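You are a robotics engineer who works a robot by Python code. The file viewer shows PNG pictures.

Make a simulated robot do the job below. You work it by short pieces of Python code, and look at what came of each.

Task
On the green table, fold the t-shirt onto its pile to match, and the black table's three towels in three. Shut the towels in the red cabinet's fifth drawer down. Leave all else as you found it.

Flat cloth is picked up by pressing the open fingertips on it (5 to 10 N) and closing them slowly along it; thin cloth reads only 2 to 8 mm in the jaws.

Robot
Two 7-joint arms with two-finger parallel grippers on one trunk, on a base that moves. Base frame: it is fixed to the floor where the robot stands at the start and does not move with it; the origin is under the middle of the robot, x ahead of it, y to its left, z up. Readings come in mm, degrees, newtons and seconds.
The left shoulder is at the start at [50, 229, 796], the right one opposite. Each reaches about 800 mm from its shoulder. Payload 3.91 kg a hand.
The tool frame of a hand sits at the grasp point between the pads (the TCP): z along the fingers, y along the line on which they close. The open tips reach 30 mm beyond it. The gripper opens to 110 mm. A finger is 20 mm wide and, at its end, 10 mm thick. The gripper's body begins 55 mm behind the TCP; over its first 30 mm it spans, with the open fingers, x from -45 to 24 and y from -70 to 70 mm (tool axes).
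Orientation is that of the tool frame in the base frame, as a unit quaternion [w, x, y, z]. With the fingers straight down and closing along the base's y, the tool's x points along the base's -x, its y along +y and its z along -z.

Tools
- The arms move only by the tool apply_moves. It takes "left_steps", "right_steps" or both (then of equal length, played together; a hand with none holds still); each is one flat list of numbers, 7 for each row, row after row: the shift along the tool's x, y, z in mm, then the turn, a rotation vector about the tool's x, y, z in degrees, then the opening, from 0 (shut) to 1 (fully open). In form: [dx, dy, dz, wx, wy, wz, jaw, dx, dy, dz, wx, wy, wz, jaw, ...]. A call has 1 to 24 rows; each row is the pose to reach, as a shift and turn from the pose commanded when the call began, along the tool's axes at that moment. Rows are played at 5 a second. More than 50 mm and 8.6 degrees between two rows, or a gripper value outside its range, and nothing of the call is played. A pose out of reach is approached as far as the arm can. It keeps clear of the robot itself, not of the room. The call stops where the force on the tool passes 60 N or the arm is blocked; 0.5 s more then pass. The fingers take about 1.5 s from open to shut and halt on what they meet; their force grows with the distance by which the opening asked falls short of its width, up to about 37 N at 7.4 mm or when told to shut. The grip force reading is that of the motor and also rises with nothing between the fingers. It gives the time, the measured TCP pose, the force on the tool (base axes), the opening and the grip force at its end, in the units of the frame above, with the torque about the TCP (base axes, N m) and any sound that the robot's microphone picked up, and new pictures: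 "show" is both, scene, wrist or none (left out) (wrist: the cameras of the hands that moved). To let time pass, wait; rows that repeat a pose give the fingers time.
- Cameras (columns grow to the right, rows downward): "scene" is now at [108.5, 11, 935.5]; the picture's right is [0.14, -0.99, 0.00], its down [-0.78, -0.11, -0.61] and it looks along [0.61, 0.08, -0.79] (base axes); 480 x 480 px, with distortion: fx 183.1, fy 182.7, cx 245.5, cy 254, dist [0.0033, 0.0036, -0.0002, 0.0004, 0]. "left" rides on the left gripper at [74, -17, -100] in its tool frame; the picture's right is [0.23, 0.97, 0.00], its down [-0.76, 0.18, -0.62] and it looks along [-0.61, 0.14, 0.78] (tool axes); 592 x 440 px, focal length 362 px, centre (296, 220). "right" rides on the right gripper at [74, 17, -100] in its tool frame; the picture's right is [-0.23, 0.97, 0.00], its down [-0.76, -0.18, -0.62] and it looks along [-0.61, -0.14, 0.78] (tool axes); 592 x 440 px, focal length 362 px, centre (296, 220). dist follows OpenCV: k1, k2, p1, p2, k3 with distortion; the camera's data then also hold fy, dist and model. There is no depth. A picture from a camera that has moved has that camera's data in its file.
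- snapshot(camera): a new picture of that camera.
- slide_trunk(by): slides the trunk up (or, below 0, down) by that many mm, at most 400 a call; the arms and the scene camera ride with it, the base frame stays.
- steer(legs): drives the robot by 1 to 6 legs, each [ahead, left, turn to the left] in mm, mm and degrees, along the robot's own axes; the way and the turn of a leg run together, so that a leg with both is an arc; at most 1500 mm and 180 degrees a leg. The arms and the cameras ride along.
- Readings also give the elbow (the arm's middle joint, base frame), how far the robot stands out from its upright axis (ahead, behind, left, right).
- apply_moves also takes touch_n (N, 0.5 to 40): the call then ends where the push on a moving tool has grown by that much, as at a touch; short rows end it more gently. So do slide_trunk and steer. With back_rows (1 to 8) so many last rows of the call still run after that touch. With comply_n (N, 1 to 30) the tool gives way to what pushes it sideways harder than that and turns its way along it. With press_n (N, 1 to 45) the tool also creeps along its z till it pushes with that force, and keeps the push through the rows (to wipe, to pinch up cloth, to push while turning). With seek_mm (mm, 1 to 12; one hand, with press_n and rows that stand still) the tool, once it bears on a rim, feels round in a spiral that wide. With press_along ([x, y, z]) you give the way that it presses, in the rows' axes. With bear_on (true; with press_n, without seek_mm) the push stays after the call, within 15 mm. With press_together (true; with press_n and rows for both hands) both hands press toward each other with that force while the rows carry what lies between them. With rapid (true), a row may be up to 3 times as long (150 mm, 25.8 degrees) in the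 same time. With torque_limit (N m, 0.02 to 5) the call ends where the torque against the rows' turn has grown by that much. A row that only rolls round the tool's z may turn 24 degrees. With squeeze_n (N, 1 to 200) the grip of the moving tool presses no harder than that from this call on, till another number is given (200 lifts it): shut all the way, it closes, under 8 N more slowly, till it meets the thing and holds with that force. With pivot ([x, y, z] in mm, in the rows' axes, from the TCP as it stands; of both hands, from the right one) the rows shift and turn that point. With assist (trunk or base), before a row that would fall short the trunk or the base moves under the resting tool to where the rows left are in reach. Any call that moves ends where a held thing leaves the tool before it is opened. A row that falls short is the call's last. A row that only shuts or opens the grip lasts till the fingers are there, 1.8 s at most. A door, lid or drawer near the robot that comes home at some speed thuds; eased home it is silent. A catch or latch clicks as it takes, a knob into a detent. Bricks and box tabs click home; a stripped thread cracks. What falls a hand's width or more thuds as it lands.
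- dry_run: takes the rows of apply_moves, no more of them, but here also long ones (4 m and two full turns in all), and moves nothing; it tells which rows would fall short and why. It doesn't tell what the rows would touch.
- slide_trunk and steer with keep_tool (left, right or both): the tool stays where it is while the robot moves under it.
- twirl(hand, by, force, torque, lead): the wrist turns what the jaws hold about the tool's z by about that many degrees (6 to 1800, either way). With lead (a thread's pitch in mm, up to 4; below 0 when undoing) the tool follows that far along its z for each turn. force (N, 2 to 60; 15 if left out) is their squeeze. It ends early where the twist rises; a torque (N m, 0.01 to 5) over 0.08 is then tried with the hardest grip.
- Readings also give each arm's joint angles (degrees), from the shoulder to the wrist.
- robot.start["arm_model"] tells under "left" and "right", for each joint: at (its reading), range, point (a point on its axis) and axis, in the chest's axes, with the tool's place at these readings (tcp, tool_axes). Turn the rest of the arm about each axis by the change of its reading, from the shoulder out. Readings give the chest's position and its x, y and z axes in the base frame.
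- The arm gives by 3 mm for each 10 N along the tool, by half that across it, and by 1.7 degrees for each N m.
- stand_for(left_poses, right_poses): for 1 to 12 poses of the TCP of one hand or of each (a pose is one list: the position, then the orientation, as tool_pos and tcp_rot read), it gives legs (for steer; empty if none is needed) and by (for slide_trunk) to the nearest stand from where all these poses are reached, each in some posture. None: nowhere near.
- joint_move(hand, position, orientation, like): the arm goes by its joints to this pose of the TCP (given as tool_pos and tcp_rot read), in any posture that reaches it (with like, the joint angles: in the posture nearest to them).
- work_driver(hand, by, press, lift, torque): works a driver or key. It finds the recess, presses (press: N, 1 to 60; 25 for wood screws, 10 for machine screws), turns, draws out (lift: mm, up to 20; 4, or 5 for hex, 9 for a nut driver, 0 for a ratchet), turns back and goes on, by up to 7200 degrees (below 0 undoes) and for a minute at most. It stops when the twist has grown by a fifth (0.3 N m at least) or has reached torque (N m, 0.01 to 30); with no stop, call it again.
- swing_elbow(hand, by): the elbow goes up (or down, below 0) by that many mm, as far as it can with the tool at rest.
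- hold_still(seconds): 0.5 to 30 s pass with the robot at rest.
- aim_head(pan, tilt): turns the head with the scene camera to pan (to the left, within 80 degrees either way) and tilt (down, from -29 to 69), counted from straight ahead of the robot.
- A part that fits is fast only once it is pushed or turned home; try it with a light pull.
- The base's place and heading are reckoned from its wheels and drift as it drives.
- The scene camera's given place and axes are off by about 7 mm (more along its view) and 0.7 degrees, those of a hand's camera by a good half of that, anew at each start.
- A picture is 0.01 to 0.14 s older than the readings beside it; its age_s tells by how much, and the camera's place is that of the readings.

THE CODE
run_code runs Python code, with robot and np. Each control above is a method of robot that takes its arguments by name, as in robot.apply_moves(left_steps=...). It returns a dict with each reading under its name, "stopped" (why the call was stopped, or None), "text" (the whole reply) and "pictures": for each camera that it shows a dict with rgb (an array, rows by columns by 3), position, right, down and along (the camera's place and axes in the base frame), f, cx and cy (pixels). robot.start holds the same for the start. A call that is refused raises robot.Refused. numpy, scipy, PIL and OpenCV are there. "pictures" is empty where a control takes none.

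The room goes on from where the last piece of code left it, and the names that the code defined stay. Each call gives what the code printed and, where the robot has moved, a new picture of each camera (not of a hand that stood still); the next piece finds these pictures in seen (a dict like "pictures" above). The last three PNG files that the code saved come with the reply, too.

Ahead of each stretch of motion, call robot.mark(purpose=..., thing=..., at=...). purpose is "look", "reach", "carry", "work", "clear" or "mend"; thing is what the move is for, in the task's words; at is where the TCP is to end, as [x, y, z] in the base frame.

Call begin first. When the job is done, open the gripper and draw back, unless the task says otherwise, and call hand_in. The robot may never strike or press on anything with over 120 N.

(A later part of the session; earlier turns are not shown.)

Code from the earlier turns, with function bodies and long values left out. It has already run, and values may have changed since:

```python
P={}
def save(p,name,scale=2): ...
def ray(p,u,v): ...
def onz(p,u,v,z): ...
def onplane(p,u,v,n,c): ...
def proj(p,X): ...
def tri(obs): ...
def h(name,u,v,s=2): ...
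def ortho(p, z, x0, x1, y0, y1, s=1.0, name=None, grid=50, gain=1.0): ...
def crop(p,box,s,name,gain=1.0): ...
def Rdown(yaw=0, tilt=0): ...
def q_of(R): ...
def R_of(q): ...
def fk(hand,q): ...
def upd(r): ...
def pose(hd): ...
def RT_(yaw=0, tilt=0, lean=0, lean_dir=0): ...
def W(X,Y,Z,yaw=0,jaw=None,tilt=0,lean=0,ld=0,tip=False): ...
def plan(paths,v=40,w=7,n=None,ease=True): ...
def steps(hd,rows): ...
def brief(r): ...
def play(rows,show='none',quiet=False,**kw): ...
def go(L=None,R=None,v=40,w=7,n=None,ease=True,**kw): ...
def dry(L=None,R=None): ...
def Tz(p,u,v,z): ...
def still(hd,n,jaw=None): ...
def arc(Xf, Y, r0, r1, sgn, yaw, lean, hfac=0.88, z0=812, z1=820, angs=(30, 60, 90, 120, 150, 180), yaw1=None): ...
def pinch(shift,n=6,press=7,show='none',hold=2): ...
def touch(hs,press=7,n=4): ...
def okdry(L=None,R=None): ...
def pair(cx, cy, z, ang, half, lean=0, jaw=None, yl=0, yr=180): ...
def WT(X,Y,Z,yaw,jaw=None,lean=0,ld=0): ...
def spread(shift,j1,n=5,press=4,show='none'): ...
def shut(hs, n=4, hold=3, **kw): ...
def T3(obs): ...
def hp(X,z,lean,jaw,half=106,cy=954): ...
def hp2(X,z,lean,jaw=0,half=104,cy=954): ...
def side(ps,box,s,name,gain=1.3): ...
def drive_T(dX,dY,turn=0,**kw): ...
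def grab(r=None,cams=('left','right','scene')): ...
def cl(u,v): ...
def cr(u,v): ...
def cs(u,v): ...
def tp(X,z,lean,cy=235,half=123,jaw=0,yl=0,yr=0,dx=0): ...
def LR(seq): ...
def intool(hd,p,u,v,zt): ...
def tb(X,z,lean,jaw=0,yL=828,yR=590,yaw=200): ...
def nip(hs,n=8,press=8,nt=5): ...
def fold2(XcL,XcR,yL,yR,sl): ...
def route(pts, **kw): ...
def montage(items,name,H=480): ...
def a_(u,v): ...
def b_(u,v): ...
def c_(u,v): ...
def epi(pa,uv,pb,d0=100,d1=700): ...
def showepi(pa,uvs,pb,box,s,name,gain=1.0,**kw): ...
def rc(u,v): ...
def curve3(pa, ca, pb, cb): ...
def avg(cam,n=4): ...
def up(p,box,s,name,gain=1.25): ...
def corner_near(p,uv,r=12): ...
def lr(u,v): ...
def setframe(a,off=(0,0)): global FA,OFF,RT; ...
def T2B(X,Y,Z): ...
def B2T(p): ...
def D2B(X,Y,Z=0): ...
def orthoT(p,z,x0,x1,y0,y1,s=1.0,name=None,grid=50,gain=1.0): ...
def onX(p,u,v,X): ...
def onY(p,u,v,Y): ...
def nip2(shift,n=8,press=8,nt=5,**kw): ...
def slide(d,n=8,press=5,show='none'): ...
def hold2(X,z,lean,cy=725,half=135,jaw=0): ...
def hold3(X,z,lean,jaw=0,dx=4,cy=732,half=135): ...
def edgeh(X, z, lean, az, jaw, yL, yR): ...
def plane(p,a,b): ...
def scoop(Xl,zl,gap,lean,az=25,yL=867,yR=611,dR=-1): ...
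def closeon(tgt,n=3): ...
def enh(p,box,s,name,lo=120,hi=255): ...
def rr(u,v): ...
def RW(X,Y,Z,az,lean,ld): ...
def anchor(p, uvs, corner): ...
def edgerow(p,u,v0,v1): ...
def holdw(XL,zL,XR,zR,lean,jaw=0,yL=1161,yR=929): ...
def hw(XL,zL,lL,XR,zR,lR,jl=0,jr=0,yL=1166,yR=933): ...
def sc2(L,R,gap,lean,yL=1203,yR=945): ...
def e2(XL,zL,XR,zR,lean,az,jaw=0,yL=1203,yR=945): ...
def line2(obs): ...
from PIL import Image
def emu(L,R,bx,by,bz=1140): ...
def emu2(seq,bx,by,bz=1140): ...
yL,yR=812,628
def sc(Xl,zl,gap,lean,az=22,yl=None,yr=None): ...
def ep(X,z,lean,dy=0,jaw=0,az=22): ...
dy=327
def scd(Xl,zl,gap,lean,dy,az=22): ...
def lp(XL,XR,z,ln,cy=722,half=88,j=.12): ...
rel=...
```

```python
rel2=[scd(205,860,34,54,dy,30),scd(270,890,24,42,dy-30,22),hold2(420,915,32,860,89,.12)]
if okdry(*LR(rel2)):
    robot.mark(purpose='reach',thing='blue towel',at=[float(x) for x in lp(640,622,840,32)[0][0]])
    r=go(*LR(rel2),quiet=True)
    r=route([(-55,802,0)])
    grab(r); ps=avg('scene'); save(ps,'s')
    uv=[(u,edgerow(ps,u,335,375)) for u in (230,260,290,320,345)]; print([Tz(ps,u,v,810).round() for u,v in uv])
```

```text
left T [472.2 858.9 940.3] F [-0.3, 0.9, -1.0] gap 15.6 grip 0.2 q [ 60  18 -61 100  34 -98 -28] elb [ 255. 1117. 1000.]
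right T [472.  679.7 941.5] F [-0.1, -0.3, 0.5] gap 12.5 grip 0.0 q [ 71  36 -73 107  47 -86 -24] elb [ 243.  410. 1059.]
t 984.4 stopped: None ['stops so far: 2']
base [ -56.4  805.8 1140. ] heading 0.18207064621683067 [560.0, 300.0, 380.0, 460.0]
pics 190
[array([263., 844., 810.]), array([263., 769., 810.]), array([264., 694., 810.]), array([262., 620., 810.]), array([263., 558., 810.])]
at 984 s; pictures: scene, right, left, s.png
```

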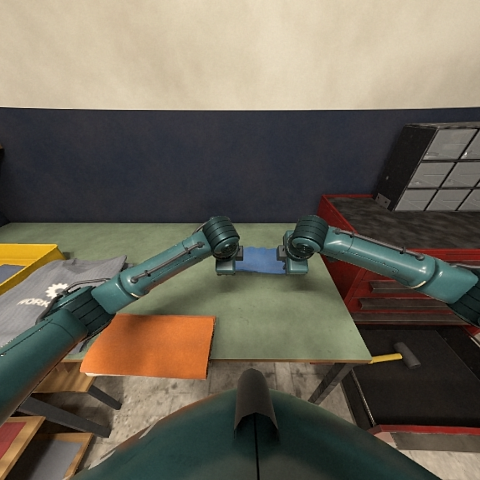

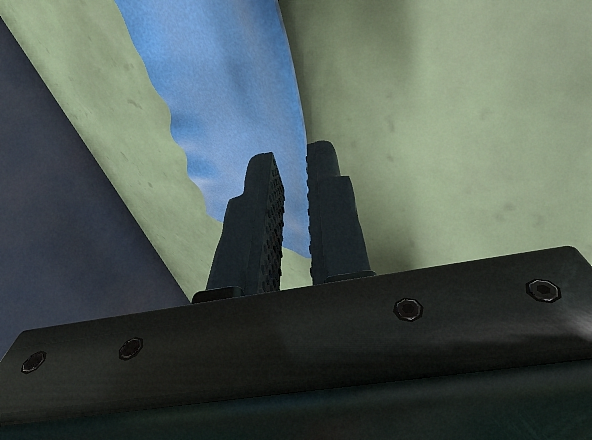

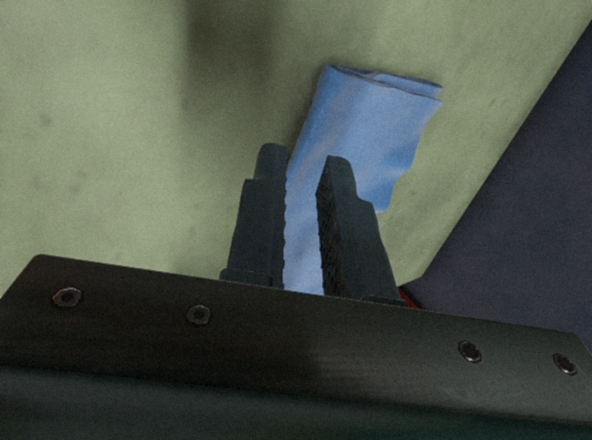

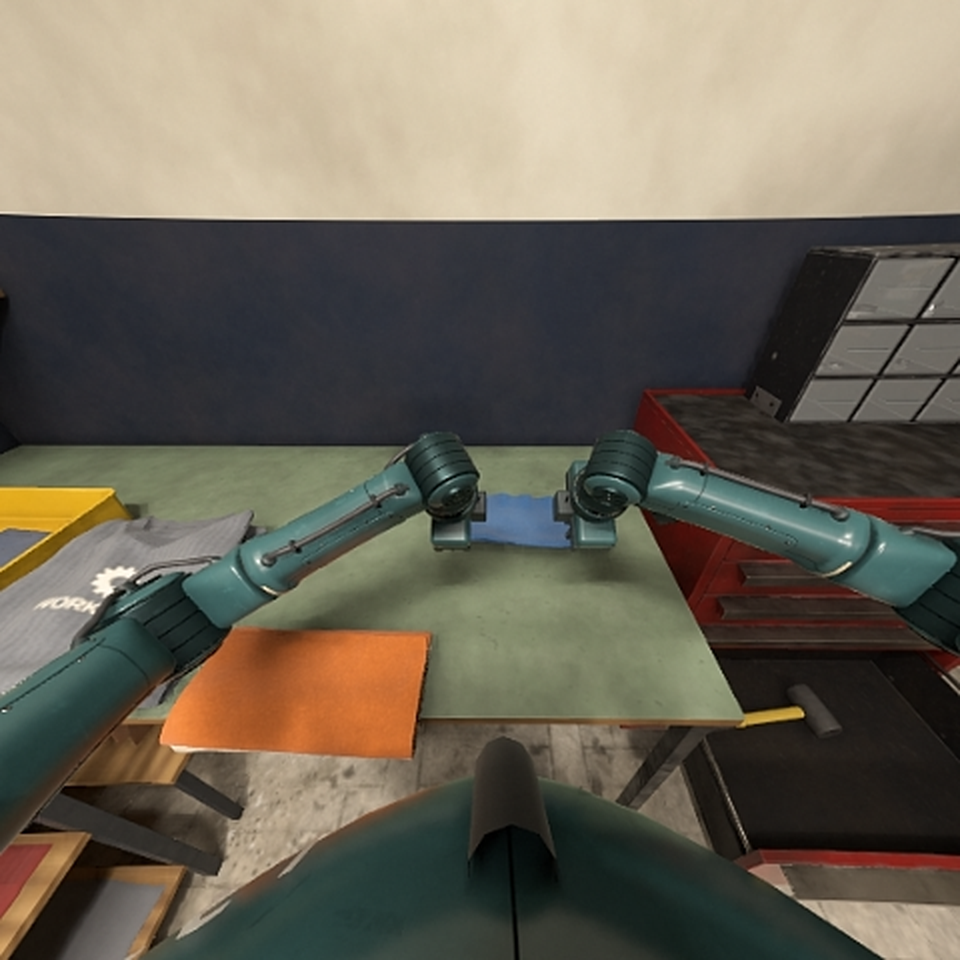

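```python
pl,pr=P['left'],P['right']
print('L',[Tz(pl,u,v,812).round() for u,v in[(324,66),(305,120),(288,160),(441,86)]])
print('R',[Tz(pr,u,v,812).round() for u,v in[(279,5),(297,80),(305,140),(308,255)]])
print(okdry(*LR([lp(600,590,870,32),lp(640,620,830,32),lp(640,620,809,32),lp(450,440,809,32),lp(282,282,809,32)])))
```

```text
L [array([573., 866., 812.]), array([570., 826., 812.]), array([563., 792., 812.]), array([715., 856., 812.])]
R [array([553., 638., 812.]), array([552., 684., 812.]), array([557., 730., 812.]), array([586., 866., 812.])]
True
at 984 s; pictures: scene
```

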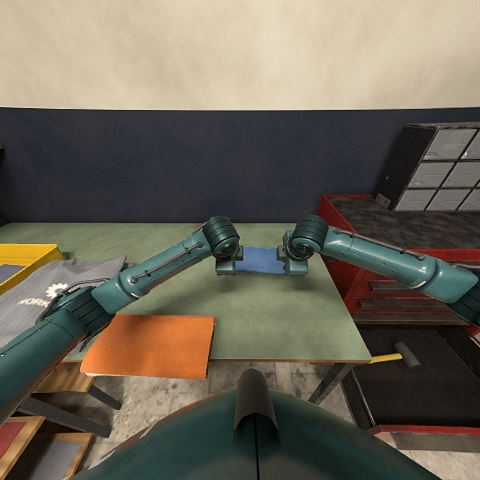

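```python
robot.mark(purpose='reach',thing='blue towel',at=[float(x) for x in lp(643,629,819,32)[0][0]])
r=upd(robot.swing_elbow(hand='left',by=80)); brief(r)
seq=[lp(605,595,875,32),lp(643,629,845,32),lp(643,629,820,32)]
if okdry(*LR(seq)):
    r=go(*LR(seq),v=35)
    r=touch(('left','right'),press=3.5,n=4)
    grab(); b0=(P['left'],P['right'])
```

```text
left T [471.9 858.7 940.2] F [-0.5, 1.2, -1.0] gap 15.6 grip 0.0 q [ 77  24 -82 100  48 -87 -15] elb [ 275. 1141. 1078.]
right T [472.2 679.7 941.7] F [0.2, -0.3, 0.4] gap 12.5 grip 0.0 q [ 71  36 -73 107  47 -86 -24] elb [ 243.  410. 1059.]
t 985.5 stopped: None ['stops so far: 2']
left T [628.1 810.7 845.8] F [-0.7, 1.0, 0.1] gap 15.6 grip 0.1 q [ 73  -6 -80  33  48 -58 -43] elb [ 284.  983. 1054.]
right T [612.4 633.8 845.4] F [0.1, -0.6, 0.8] gap 12.5 grip 0.1 q [ 67  24 -74  64  47 -62 -46] elb [ 263.  467. 1033.]
t 988.1 stopped: None ["left joints allow a turn about the tool's z of: [130.0, -230.0]", "right joints allow a turn about the tool's z of: [270.0, -140.0]", 'stops so far: 2']
left T [629.8 810.8 843.8] F [-1.6, 1.0, 2.0] gap 15.2 grip 0.0 q [ 73  -7 -80  31  48 -57 -44] elb [ 284.  977. 1054.]
right T [614.1 634.6 842.5] F [-0.7, -0.6, 1.7] gap 12.5 grip 0.1 q [ 67  24 -74  63  47 -61 -47] elb [ 264.  469. 1032.]
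t 989.4 stopped: None ["left joints allow a turn about the tool's z of: [130.0, -230.0]", "right joints allow a turn about the tool's z of: [270.0, -130.0]", 'stops so far: 2']
pics 191
at 989 s; pictures: scene, right, left
```

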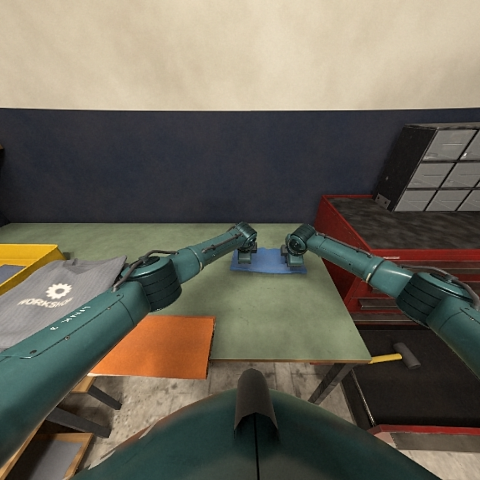

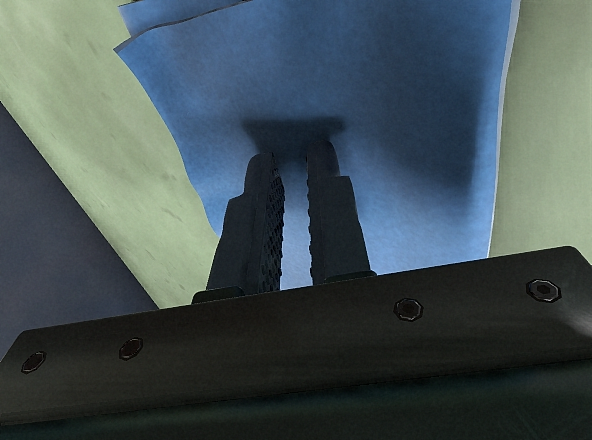

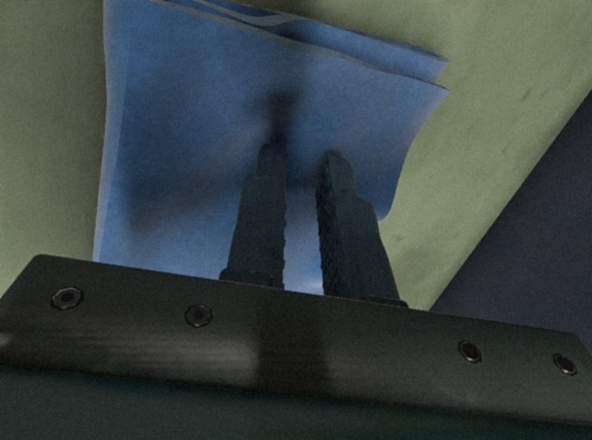

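```python
robot.mark(purpose='carry',thing='blue towel',at=[float(x) for x in lp(290,290,818,32)[0][0]])
r=slide({'left':(-64,-2),'right':(-50,-2)},n=6,press=4)
grab()
Image.fromarray(np.vstack([np.hstack([b0[0]['rgb'],b0[1]['rgb']]),np.hstack([P['left']['rgb'],P['right']['rgb']])])).save('a.png')
```

```text
left T [577.3 808.  840.2] F [5.3, 0.9, 16.8] gap 13.3 grip 0.1 q [ 70   4 -83  58  41 -66 -28] elb [ 283. 1038. 1035.]
right T [573.3 633.4 838.8] F [3.9, -0.9, 12.3] gap 13.3 grip 0.0 q [ 64  30 -74  77  43 -64 -40] elb [ 245.  437. 1022.]
t 991.2 stopped: None ["left joints allow a turn about the tool's z of: [150.0, -230.0]", "right joints allow a turn about the tool's z of: [270.0, -150.0]", 'stops so far: 2']
pics 192
at 991 s; pictures: scene, right, left, a.png
```

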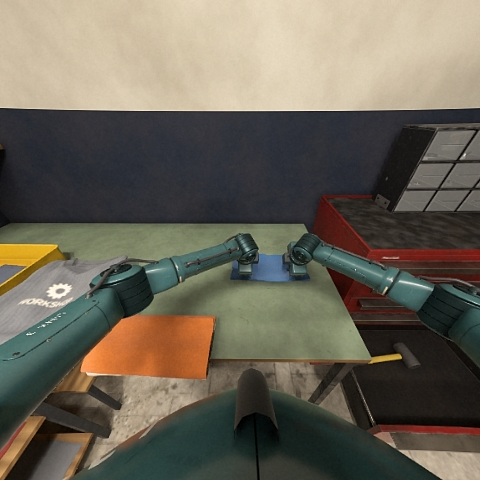

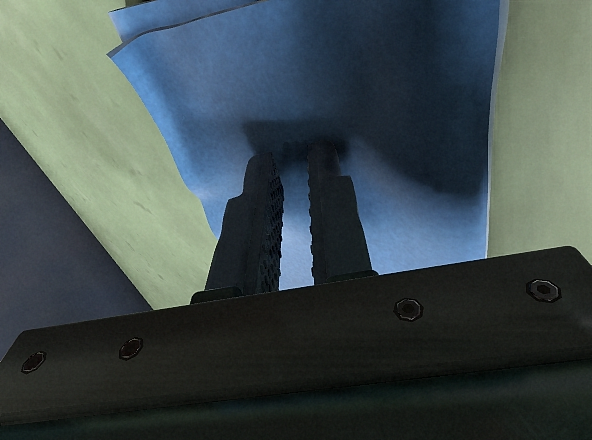

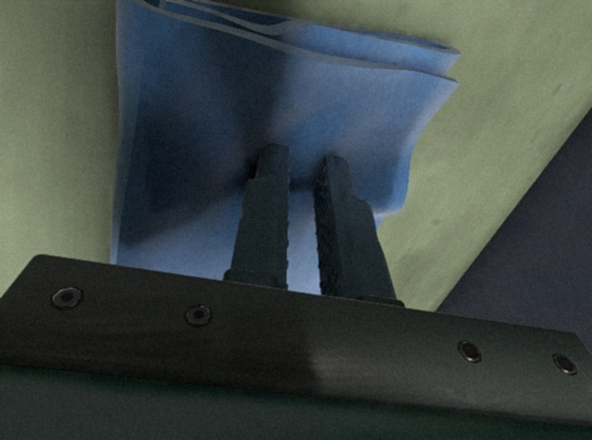

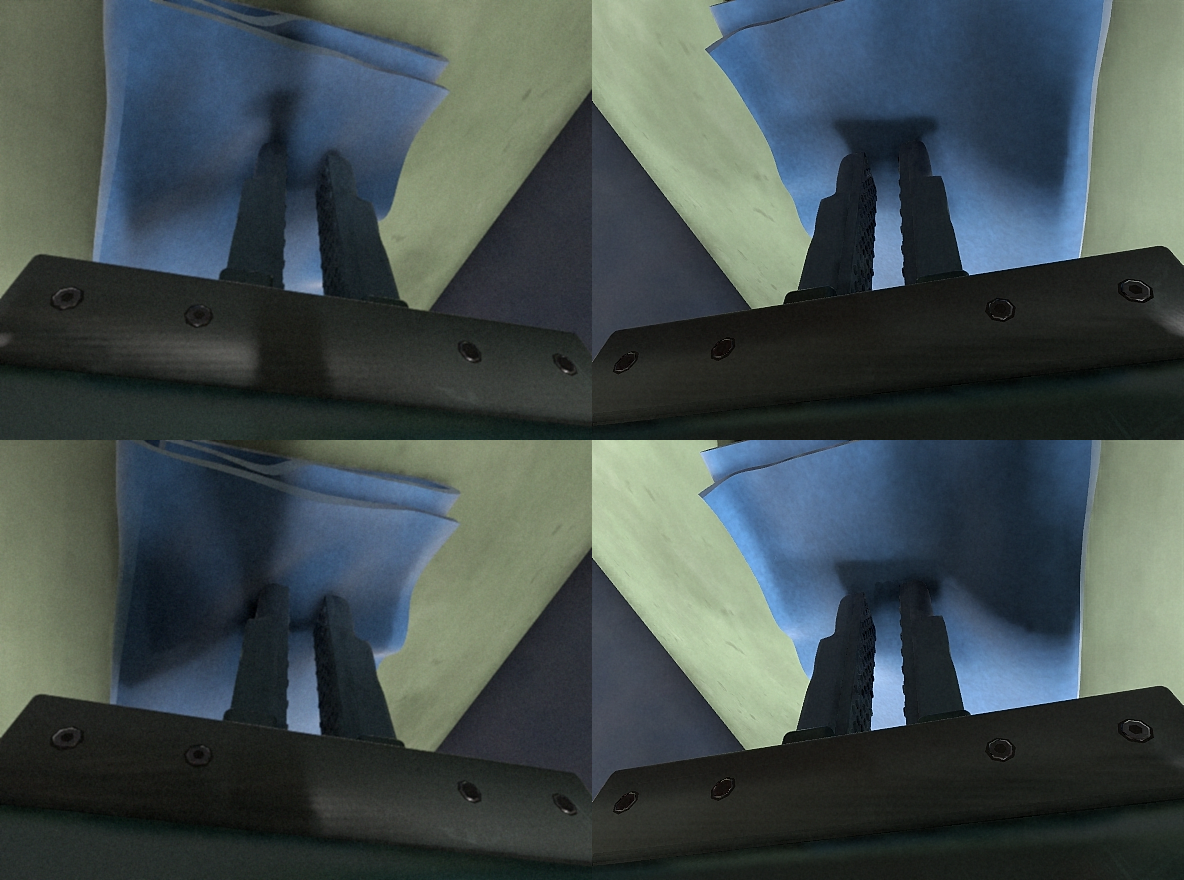

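```python
def tipT(hd):
    p,R=pose(hd); return B2T(p+30*R[:,2])
print(tipT('left'),tipT('right'))
a,b=tipT('left'),tipT('right')
seq=[(WT(a[0]-15,808,a[2]+2.2,-90,.12,lean=32),WT(b[0]-15,633,b[2]+1.8,90,.12,lean=32)),(WT(440,807,a[2]+2.2,-90,.12,lean=32),WT(437,632,b[2]+1.8,90,.12,lean=32))]
r=go(*LR(seq),v=20); grab()
print(tipT('left'),tipT('right')); save(P['scene'],'s')
```

```text
[593.8 807.9 815.2] [589.6 633.5 813.6]
left T [423.9 807.  841.5] F [3.6, 0.7, 10.3] gap 14.1 grip 0.0 q [ 64  16 -86  99  34 -86  -7] elb [ 265. 1101. 1010.]
right T [420.8 631.2 839.3] F [3.1, -0.1, 9.8] gap 13.7 grip 0.0 q [ 54  46 -75 115  34 -77 -21] elb [ 182.  365. 1012.]
t 993.7 stopped: None ["left joints allow a turn about the tool's z of: [200.0, -200.0]", "right joints allow a turn about the tool's z of: [250.0, -190.0]", 'stops so far: 2']
pics 193
[439.5 807.  815.9] [436.7 631.3 813.9]
at 994 s; pictures: scene, right, left, s.png
```

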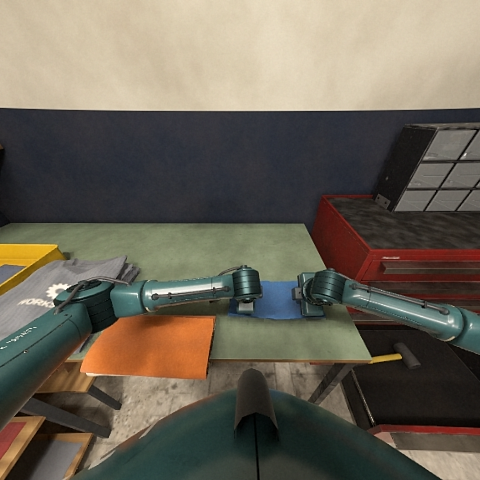

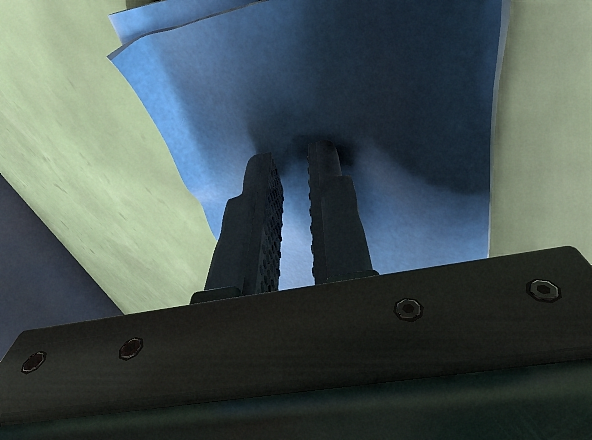

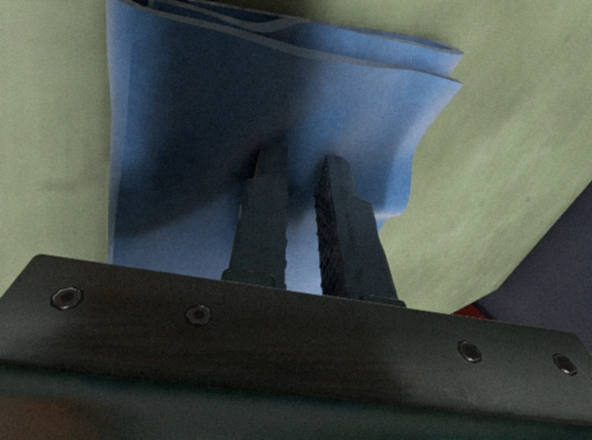

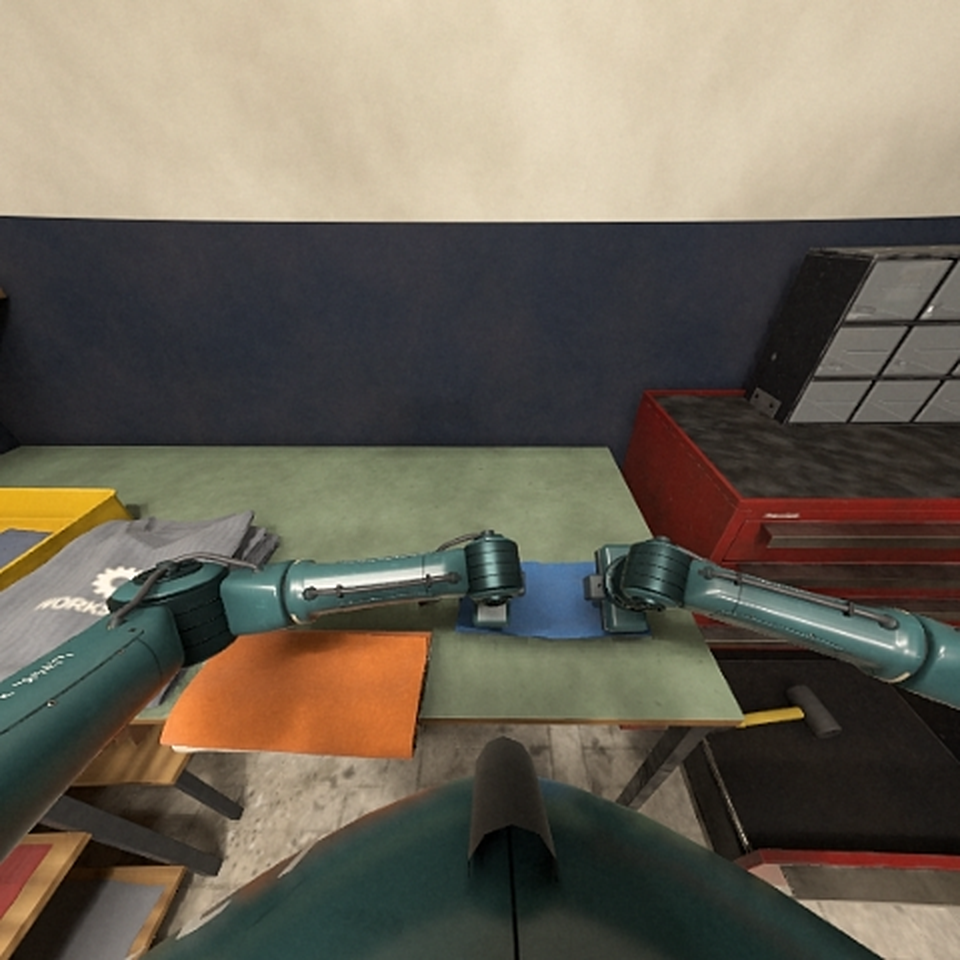

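```python
pl,pr=P['left'],P['right']
print('L',[Tz(pl,u,v,810).round() for u,v in[(106,10),(110,130),(108,250)]])
print('R',[Tz(pr,u,v,810).round() for u,v in[(512,5),(497,130),(490,250)]])
crop(pl,(90,0,480,110),3,'a',1.5)
print(okdry(*LR([(WT(288,805,818,-90,.12,lean=32),WT(288,629,816,90,.12,lean=32))])))
```

```text
L [array([372., 855., 810.]), array([371., 823., 810.]), array([366., 774., 810.])]
R [array([365., 582., 810.]), array([365., 613., 810.]), array([362., 659., 810.])]
True
at 994 s; pictures: scene, a.png
```

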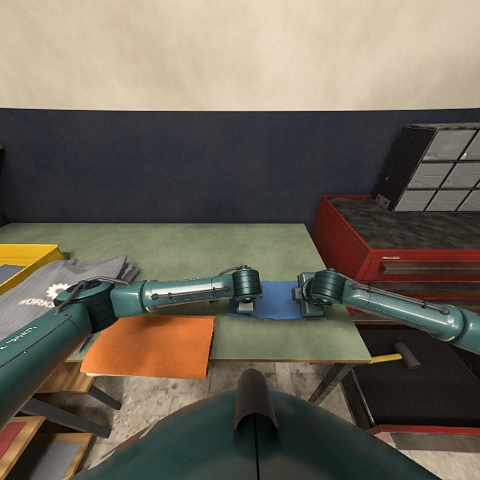

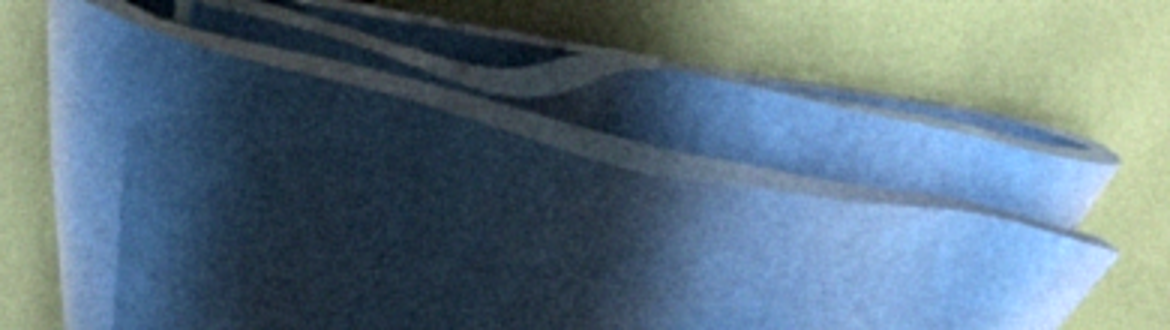

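```python
tg=(WT(286,805,816.9,-90,.12,lean=32),WT(287,629,814.9,90,.12,lean=32))
r=go(*LR([tg]),v=20)
up1=(WT(288,806,850,-90,.3,lean=26),WT(288,629,850,90,.3,lean=26))
grab(); save(P['scene'],'s')
```

```text
left T [269.7 805.8 842.4] F [3.1, 0.8, 9.4] gap 14.4 grip 0.1 q [  57   15  -94  124   26 -106   11] elb [ 246. 1096.  974.]
right T [270.3 630.5 841. ] F [1.8, -0.4, 6.1] gap 14.1 grip 0.1 q [ 44  55 -81 143  20 -90  -5] elb [ 132.  334. 1002.]
t 996.1 stopped: None ["left joints allow a turn about the tool's z of: [240.0, -160.0]", "right joints allow a turn about the tool's z of: [250.0, -210.0]", 'stops so far: 2']
pics 194
at 996 s; pictures: scene, right, left, s.png
```

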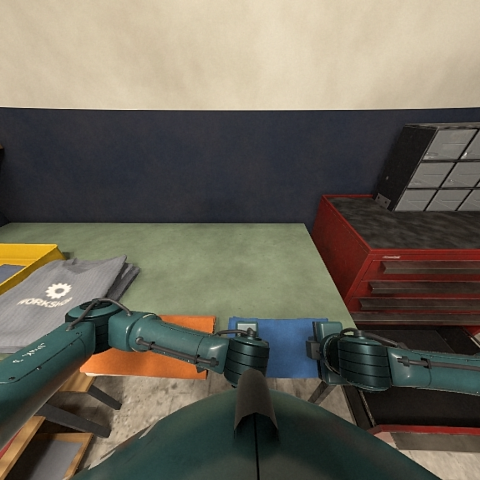

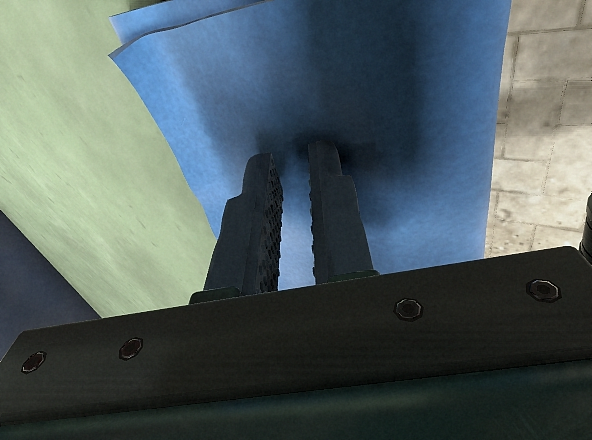

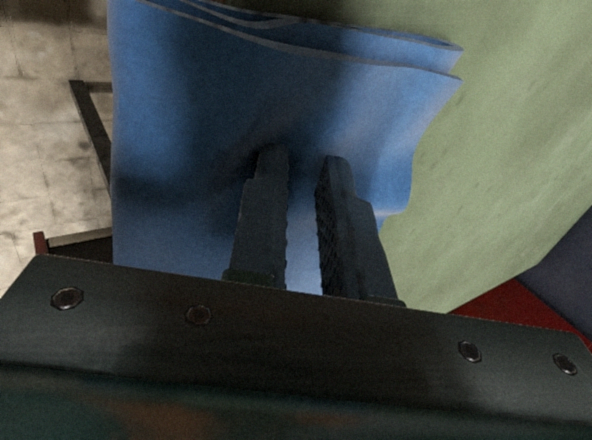

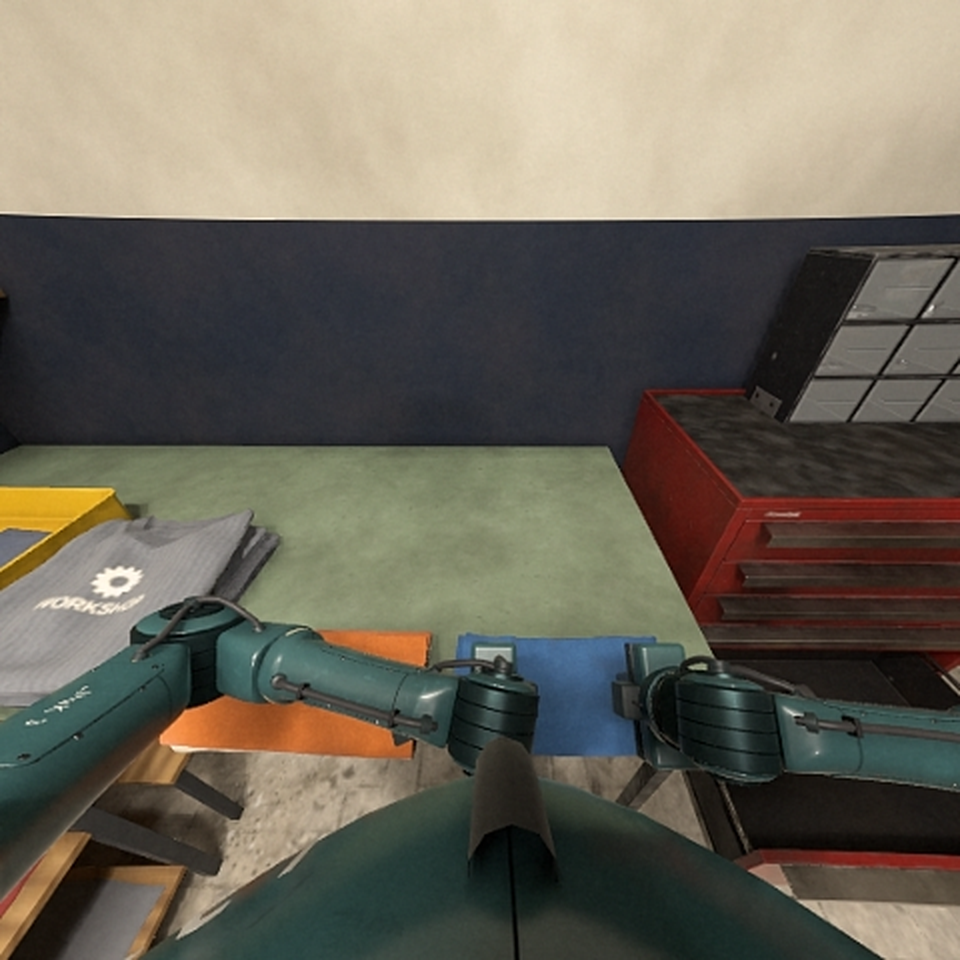

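```python
up1=(WT(300,807,852,-90,.4,lean=34),WT(300,627,852,90,.4,lean=34))
if okdry(*LR([up1])):
    robot.mark(purpose='reach',thing='blue towel',at=[float(x) for x in sc(248,780,56,84)[0][0]])
    r=go(*LR([up1]),v=25,quiet=True)
    r=route([(-160,805,0)])
    grab(r); ps=avg('scene'); save(ps,'s')
```

```text
right hand would fall short: row 1 (row 1: joint 4 at its end (1 is at the shoulder); short by 18.0 mm and 1.0 degrees; the last pose is in reach with the trunk moved by 50.0 mm; with assist the robot looks for a place from which the rows are in reach)
at 996 s; pictures: scene
```

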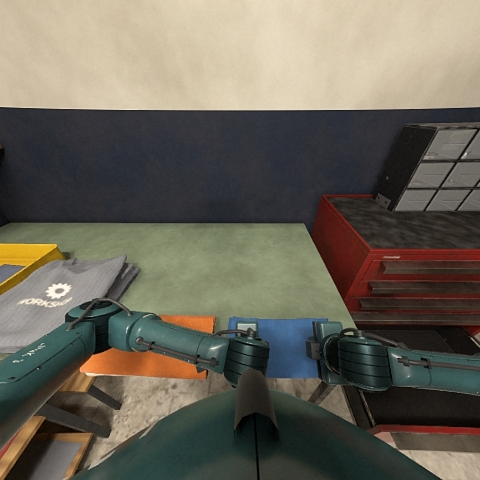

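```python
robot.mark(purpose='reach',thing='blue towel',at=[float(x) for x in sc(248,780,56,84)[0][0]])
r=upd(robot.slide_trunk(by=40)); brief(r)
r=route([(-160,805,0)])
grab(r); ps=avg('scene'); save(ps,'s')
```

```text
left T [268.  806.3 877.8] F [-0.4, 1.1, -1.0] gap 15.6 grip 0.1 q [  57   15  -94  124   26 -105   11] elb [ 246. 1095. 1014.]
right T [270.4 629.5 877.8] F [0.0, -0.3, 0.3] gap 14.4 grip 0.0 q [ 45  55 -82 143  20 -90  -5] elb [ 134.  333. 1044.]
t 997.3 stopped: None ['stops so far: 2']
left T [165.1 804.1 878.2] F [-0.2, 1.1, -1.1] gap 15.6 grip 0.1 q [  57   15  -94  124   26 -105   11] elb [ 144. 1094. 1014.]
right T [166.7 627.7 878.4] F [0.0, -0.3, 0.4] gap 14.4 grip 0.0 q [ 45  55 -82 143  20 -90  -5] elb [  30.  332. 1044.]
t 998.7 stopped: None ['stops so far: 2']
base [-158.3  805.  1179.5] heading -0.017929353783168622 [380.0, 300.0, 350.0, 530.0]
pics 195
at 999 s; pictures: scene, right, left, s.png
```

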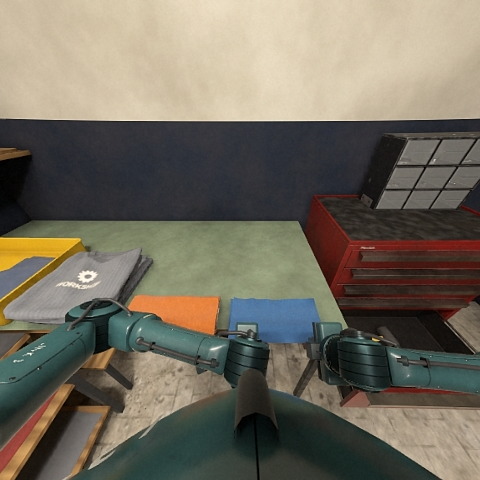

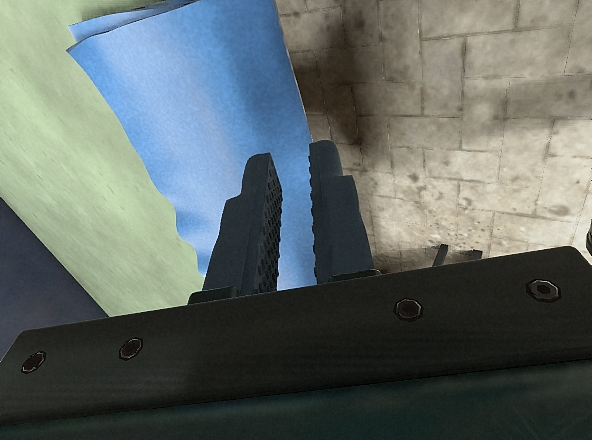

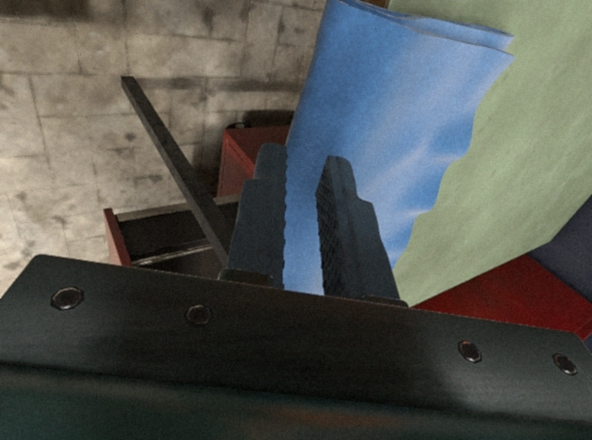

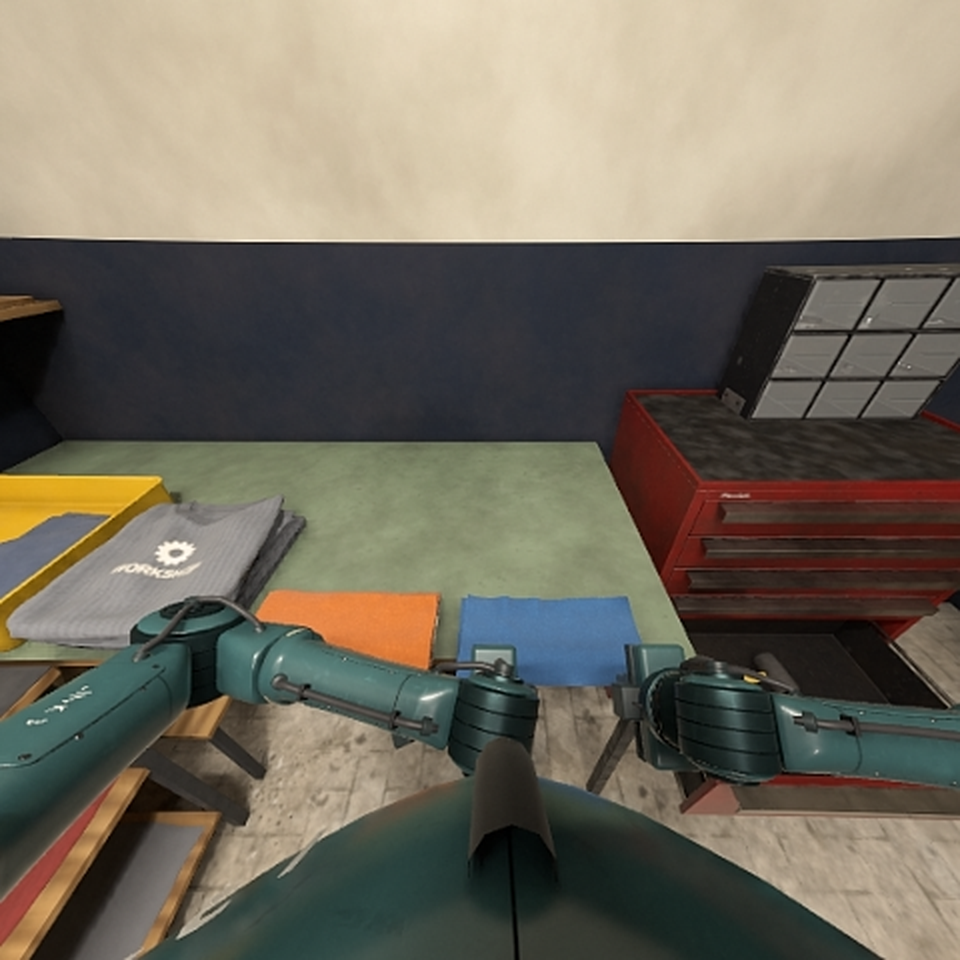

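```python
pl,pr=P['left'],P['right']
print('ends',Tz(pl,330,2,810),Tz(pl,513,36,808),Tz(pr,68,25,808),'edge',Tz(pl,389,5,800))
yL,yR=805,621
seq=[sc(192,800,60,48,12),sc(203,762,74,64,20)]
nxt=[sc(228,764,70,76,20),sc(248,775,56,85,20),sc(249,792,32,87,20)]
if okdry(*LR(seq+nxt)):
    r=go(*LR(seq)); grab(); save(P['left'],'l',1.5); save(P['right'],'r',1.5)
```

```text
ends [209.7 857.  810. ] [367.2 855.4 808. ] [369.7 564.6 808. ] edge [254.8 858.8 800. ]
left T [194.5 814.1 808.6] F [0.1, 2.0, -2.3] gap 73.0 grip 0.0 q [  52   26 -118  115  -31  -79   24] elb [ 108. 1149.  993.]
right T [194.7 610.6 807.9] F [0.2, -0.4, 0.4] gap 73.3 grip 0.0 q [ 22  65 -85 123 -52 -45  25] elb [ -52.  302. 1040.]
t 1001.4 stopped: None ["left joints allow a turn about the tool's z of: [220.0, -190.0]", "right joints allow a turn about the tool's z of: [300.0, -210.0]", 'stops so far: 2']
pics 196
at 1001 s; pictures: scene, right, left, l.png, r.png
```

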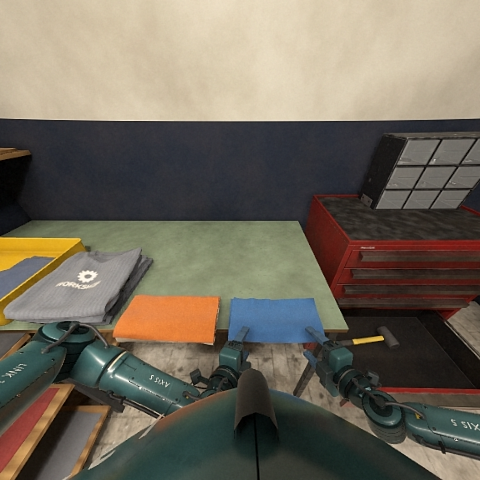

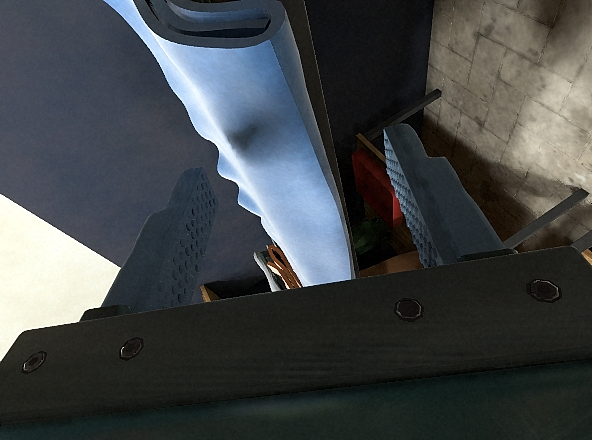

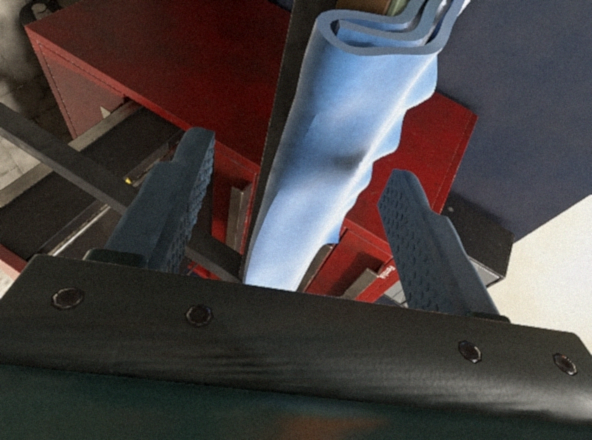

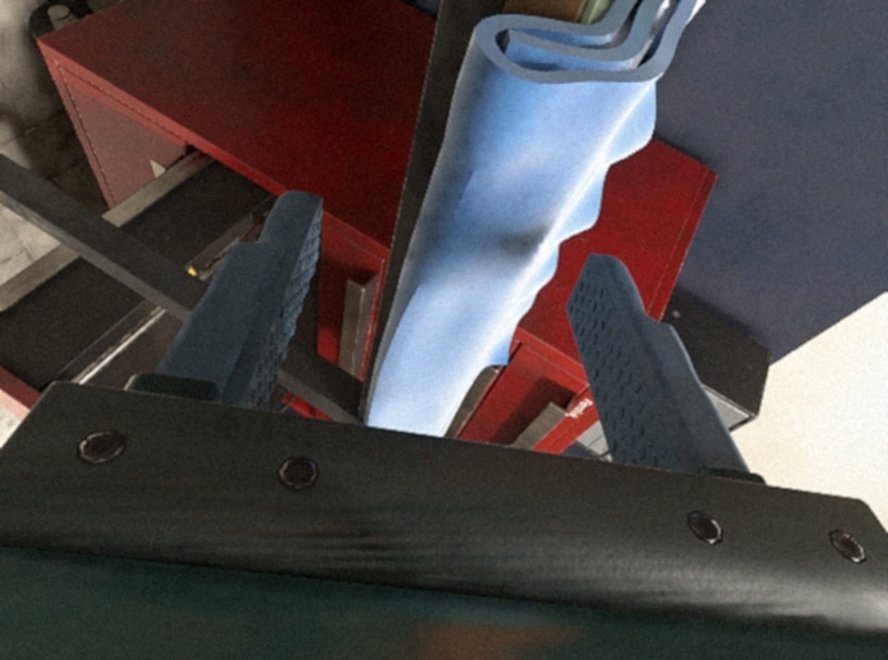

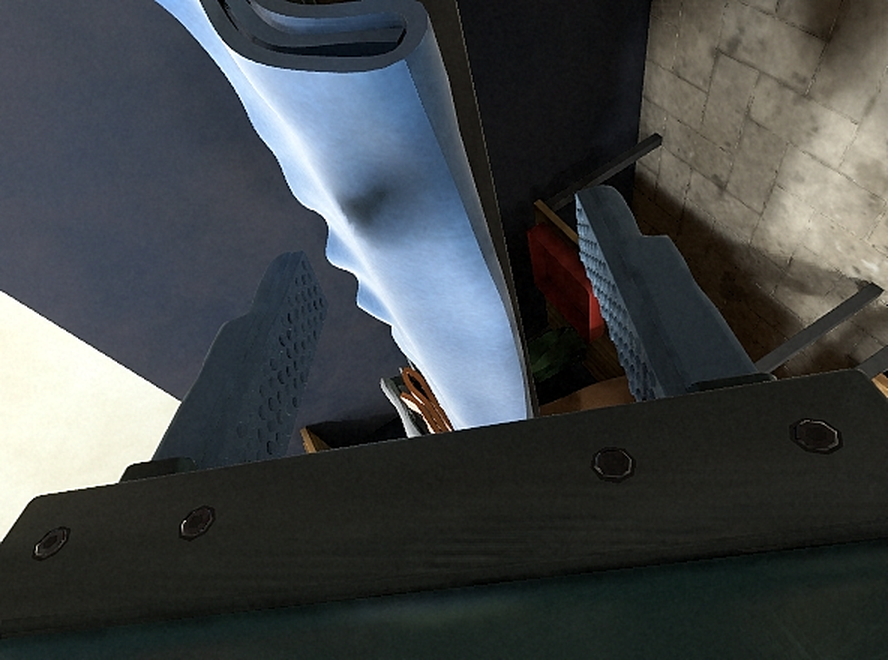

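```python
pl,pr=P['left'],P['right']
print('left end profile',[onY(pl,u,v,857) for u,v in[(317,22),(335,10),(385,14),(350,53),(430,54),(458,10)]])
print('right end profile',[onY(pr,u,v,566) for u,v in[(285,15),(270,40),(230,47),(160,35),(135,0)]])
print('at fingers',onY(pl,283,140,805),onY(pl,375,140,805),onY(pr,318,130,621),onY(pr,225,140,621))
print('table top edge',onY(pl,390,8,857))
```

```text
left end profile [array([226., 857., 786.]), array([237., 857., 787.]), array([250., 857., 800.]), array([221., 857., 800.]), array([241., 857., 820.]), array([278., 857., 819.])]
right end profile [array([225., 566., 781.]), array([218., 566., 790.]), array([225., 566., 800.]), array([250., 566., 815.]), array([281., 566., 815.])]
at fingers [226. 805. 785.] [255. 805. 817.] [230. 621. 777.] [254. 621. 812.]
table top edge [255. 857. 800.]
at 1001 s; pictures: none, as the robot has not moved
```

```python
seq=[sc(226,761,72,78,20),sc(247,766,64,92,20),sc(248,780,48,94,20),sc(248,794,30,90,20)]
if okdry(*LR(seq)):
    r=go(*LR(seq),v=22,quiet=True)
    if not r['stopped']: r=closeon(sc(248,799,9,90,20))
    grab(); save(P['left'],'l',1.5); save(P['right'],'r',1.5)
```

```text
left T [219.8 815.4 803.6] F [0.2, 3.2, -1.1] gap 7.2 grip 37.6 q [  48   20 -123   97  -58  -86   31] elb [  99. 1124.  970.]
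right T [219.7 610.2 803.3] F [-0.2, -0.5, 1.0] gap 7.2 grip 36.6 q [ 18  55 -85 104 -89 -59  44] elb [-48. 332. 995.]
t 1004.7 stopped: None ["left joints allow a turn about the tool's z of: [210.0, -150.0]", "right joints allow a turn about the tool's z of: [120.0, -210.0]", 'stops so far: 2']
pics 197
at 1005 s; pictures: scene, right, left, l.png, r.png
```

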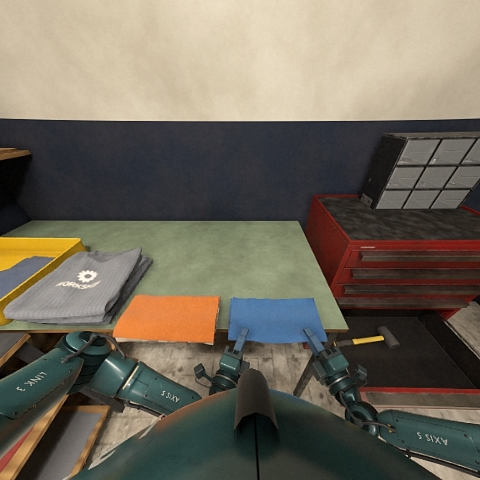

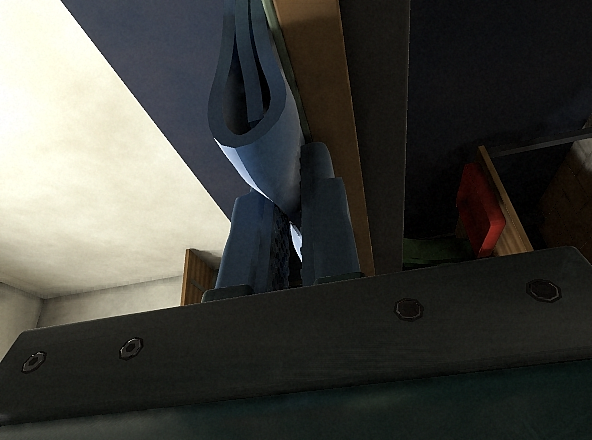

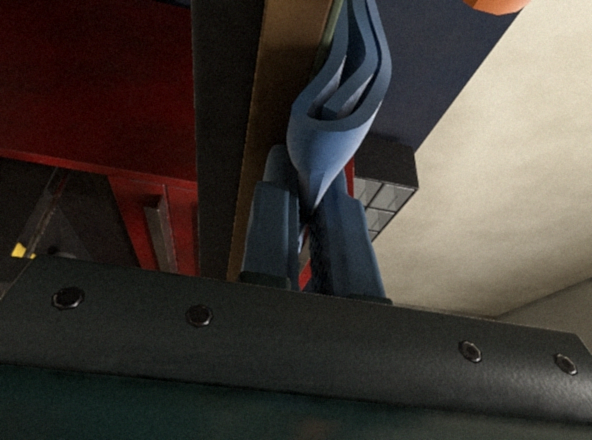

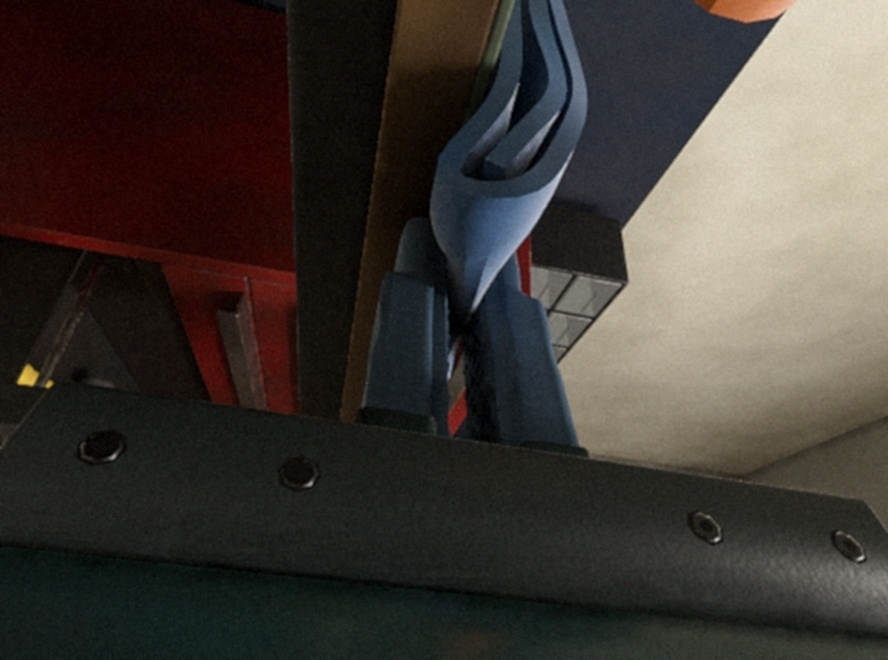

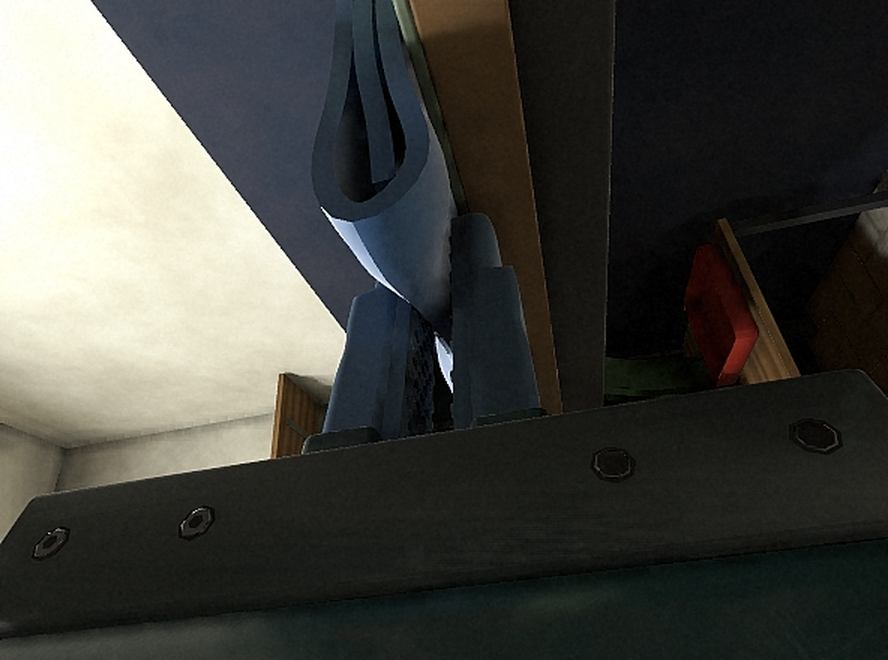

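```python
def ep(X,z,lean,dy=0,jaw=0,az=20): return edgeh(X,z,lean,az,jaw,yL+dy,yR+dy)
seq=[ep(251,835,83),ep(285,897,66),ep(340,975,48,10),ep(375,1002,42,125)]
ok=okdry(*LR(seq)); print(ok)
if ok:
    robot.mark(purpose='carry',thing='blue towel',at=[float(x) for x in ep(249,855,84,330)[0][0]])
    r=go(*LR(seq),v=30,w=5)
    r=route([(-160,1008,0)])
    grab(r); save(avg('scene'),'s'); save(P['left'],'l',1.5); save(P['right'],'r',1.5)
```

```text
True
left T [ 356.3  939.4 1022.5] F [0.0, 0.5, -2.0] gap 7.2 grip 36.6 q [ 90  53 -94 117  55 -51 -21] elb [  91. 1266. 1177.]
right T [ 356.4  736.3 1022.7] F [0.3, -0.4, 0.3] gap 7.2 grip 37.3 q [ 77  40 -79 115  48 -65 -18] elb [ 134.  390. 1125.]
t 1008.2 stopped: None ["left joints allow a turn about the tool's z of: [190.0, -270.0]", "right joints allow a turn about the tool's z of: [250.0, -210.0]", 'stops so far: 2']
left T [ 356.6 1143.2 1022.4] F [0.0, 0.9, -2.0] gap 7.2 grip 37.0 q [ 90  53 -94 117  55 -51 -21] elb [  92. 1470. 1177.]
right T [ 355.6  940.2 1022.7] F [0.4, -0.2, 0.2] gap 7.2 grip 36.6 q [ 77  40 -79 115  48 -65 -18] elb [ 132.  594. 1125.]
t 1010.6 stopped: None ['stops so far: 2']
base [-162.9 1012.3 1179.3] heading -0.017929353783168622 [550.0, 300.0, 520.0, 480.0]
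pics 198
at 1011 s; pictures: scene, right, left, s.png, l.png, r.png
```

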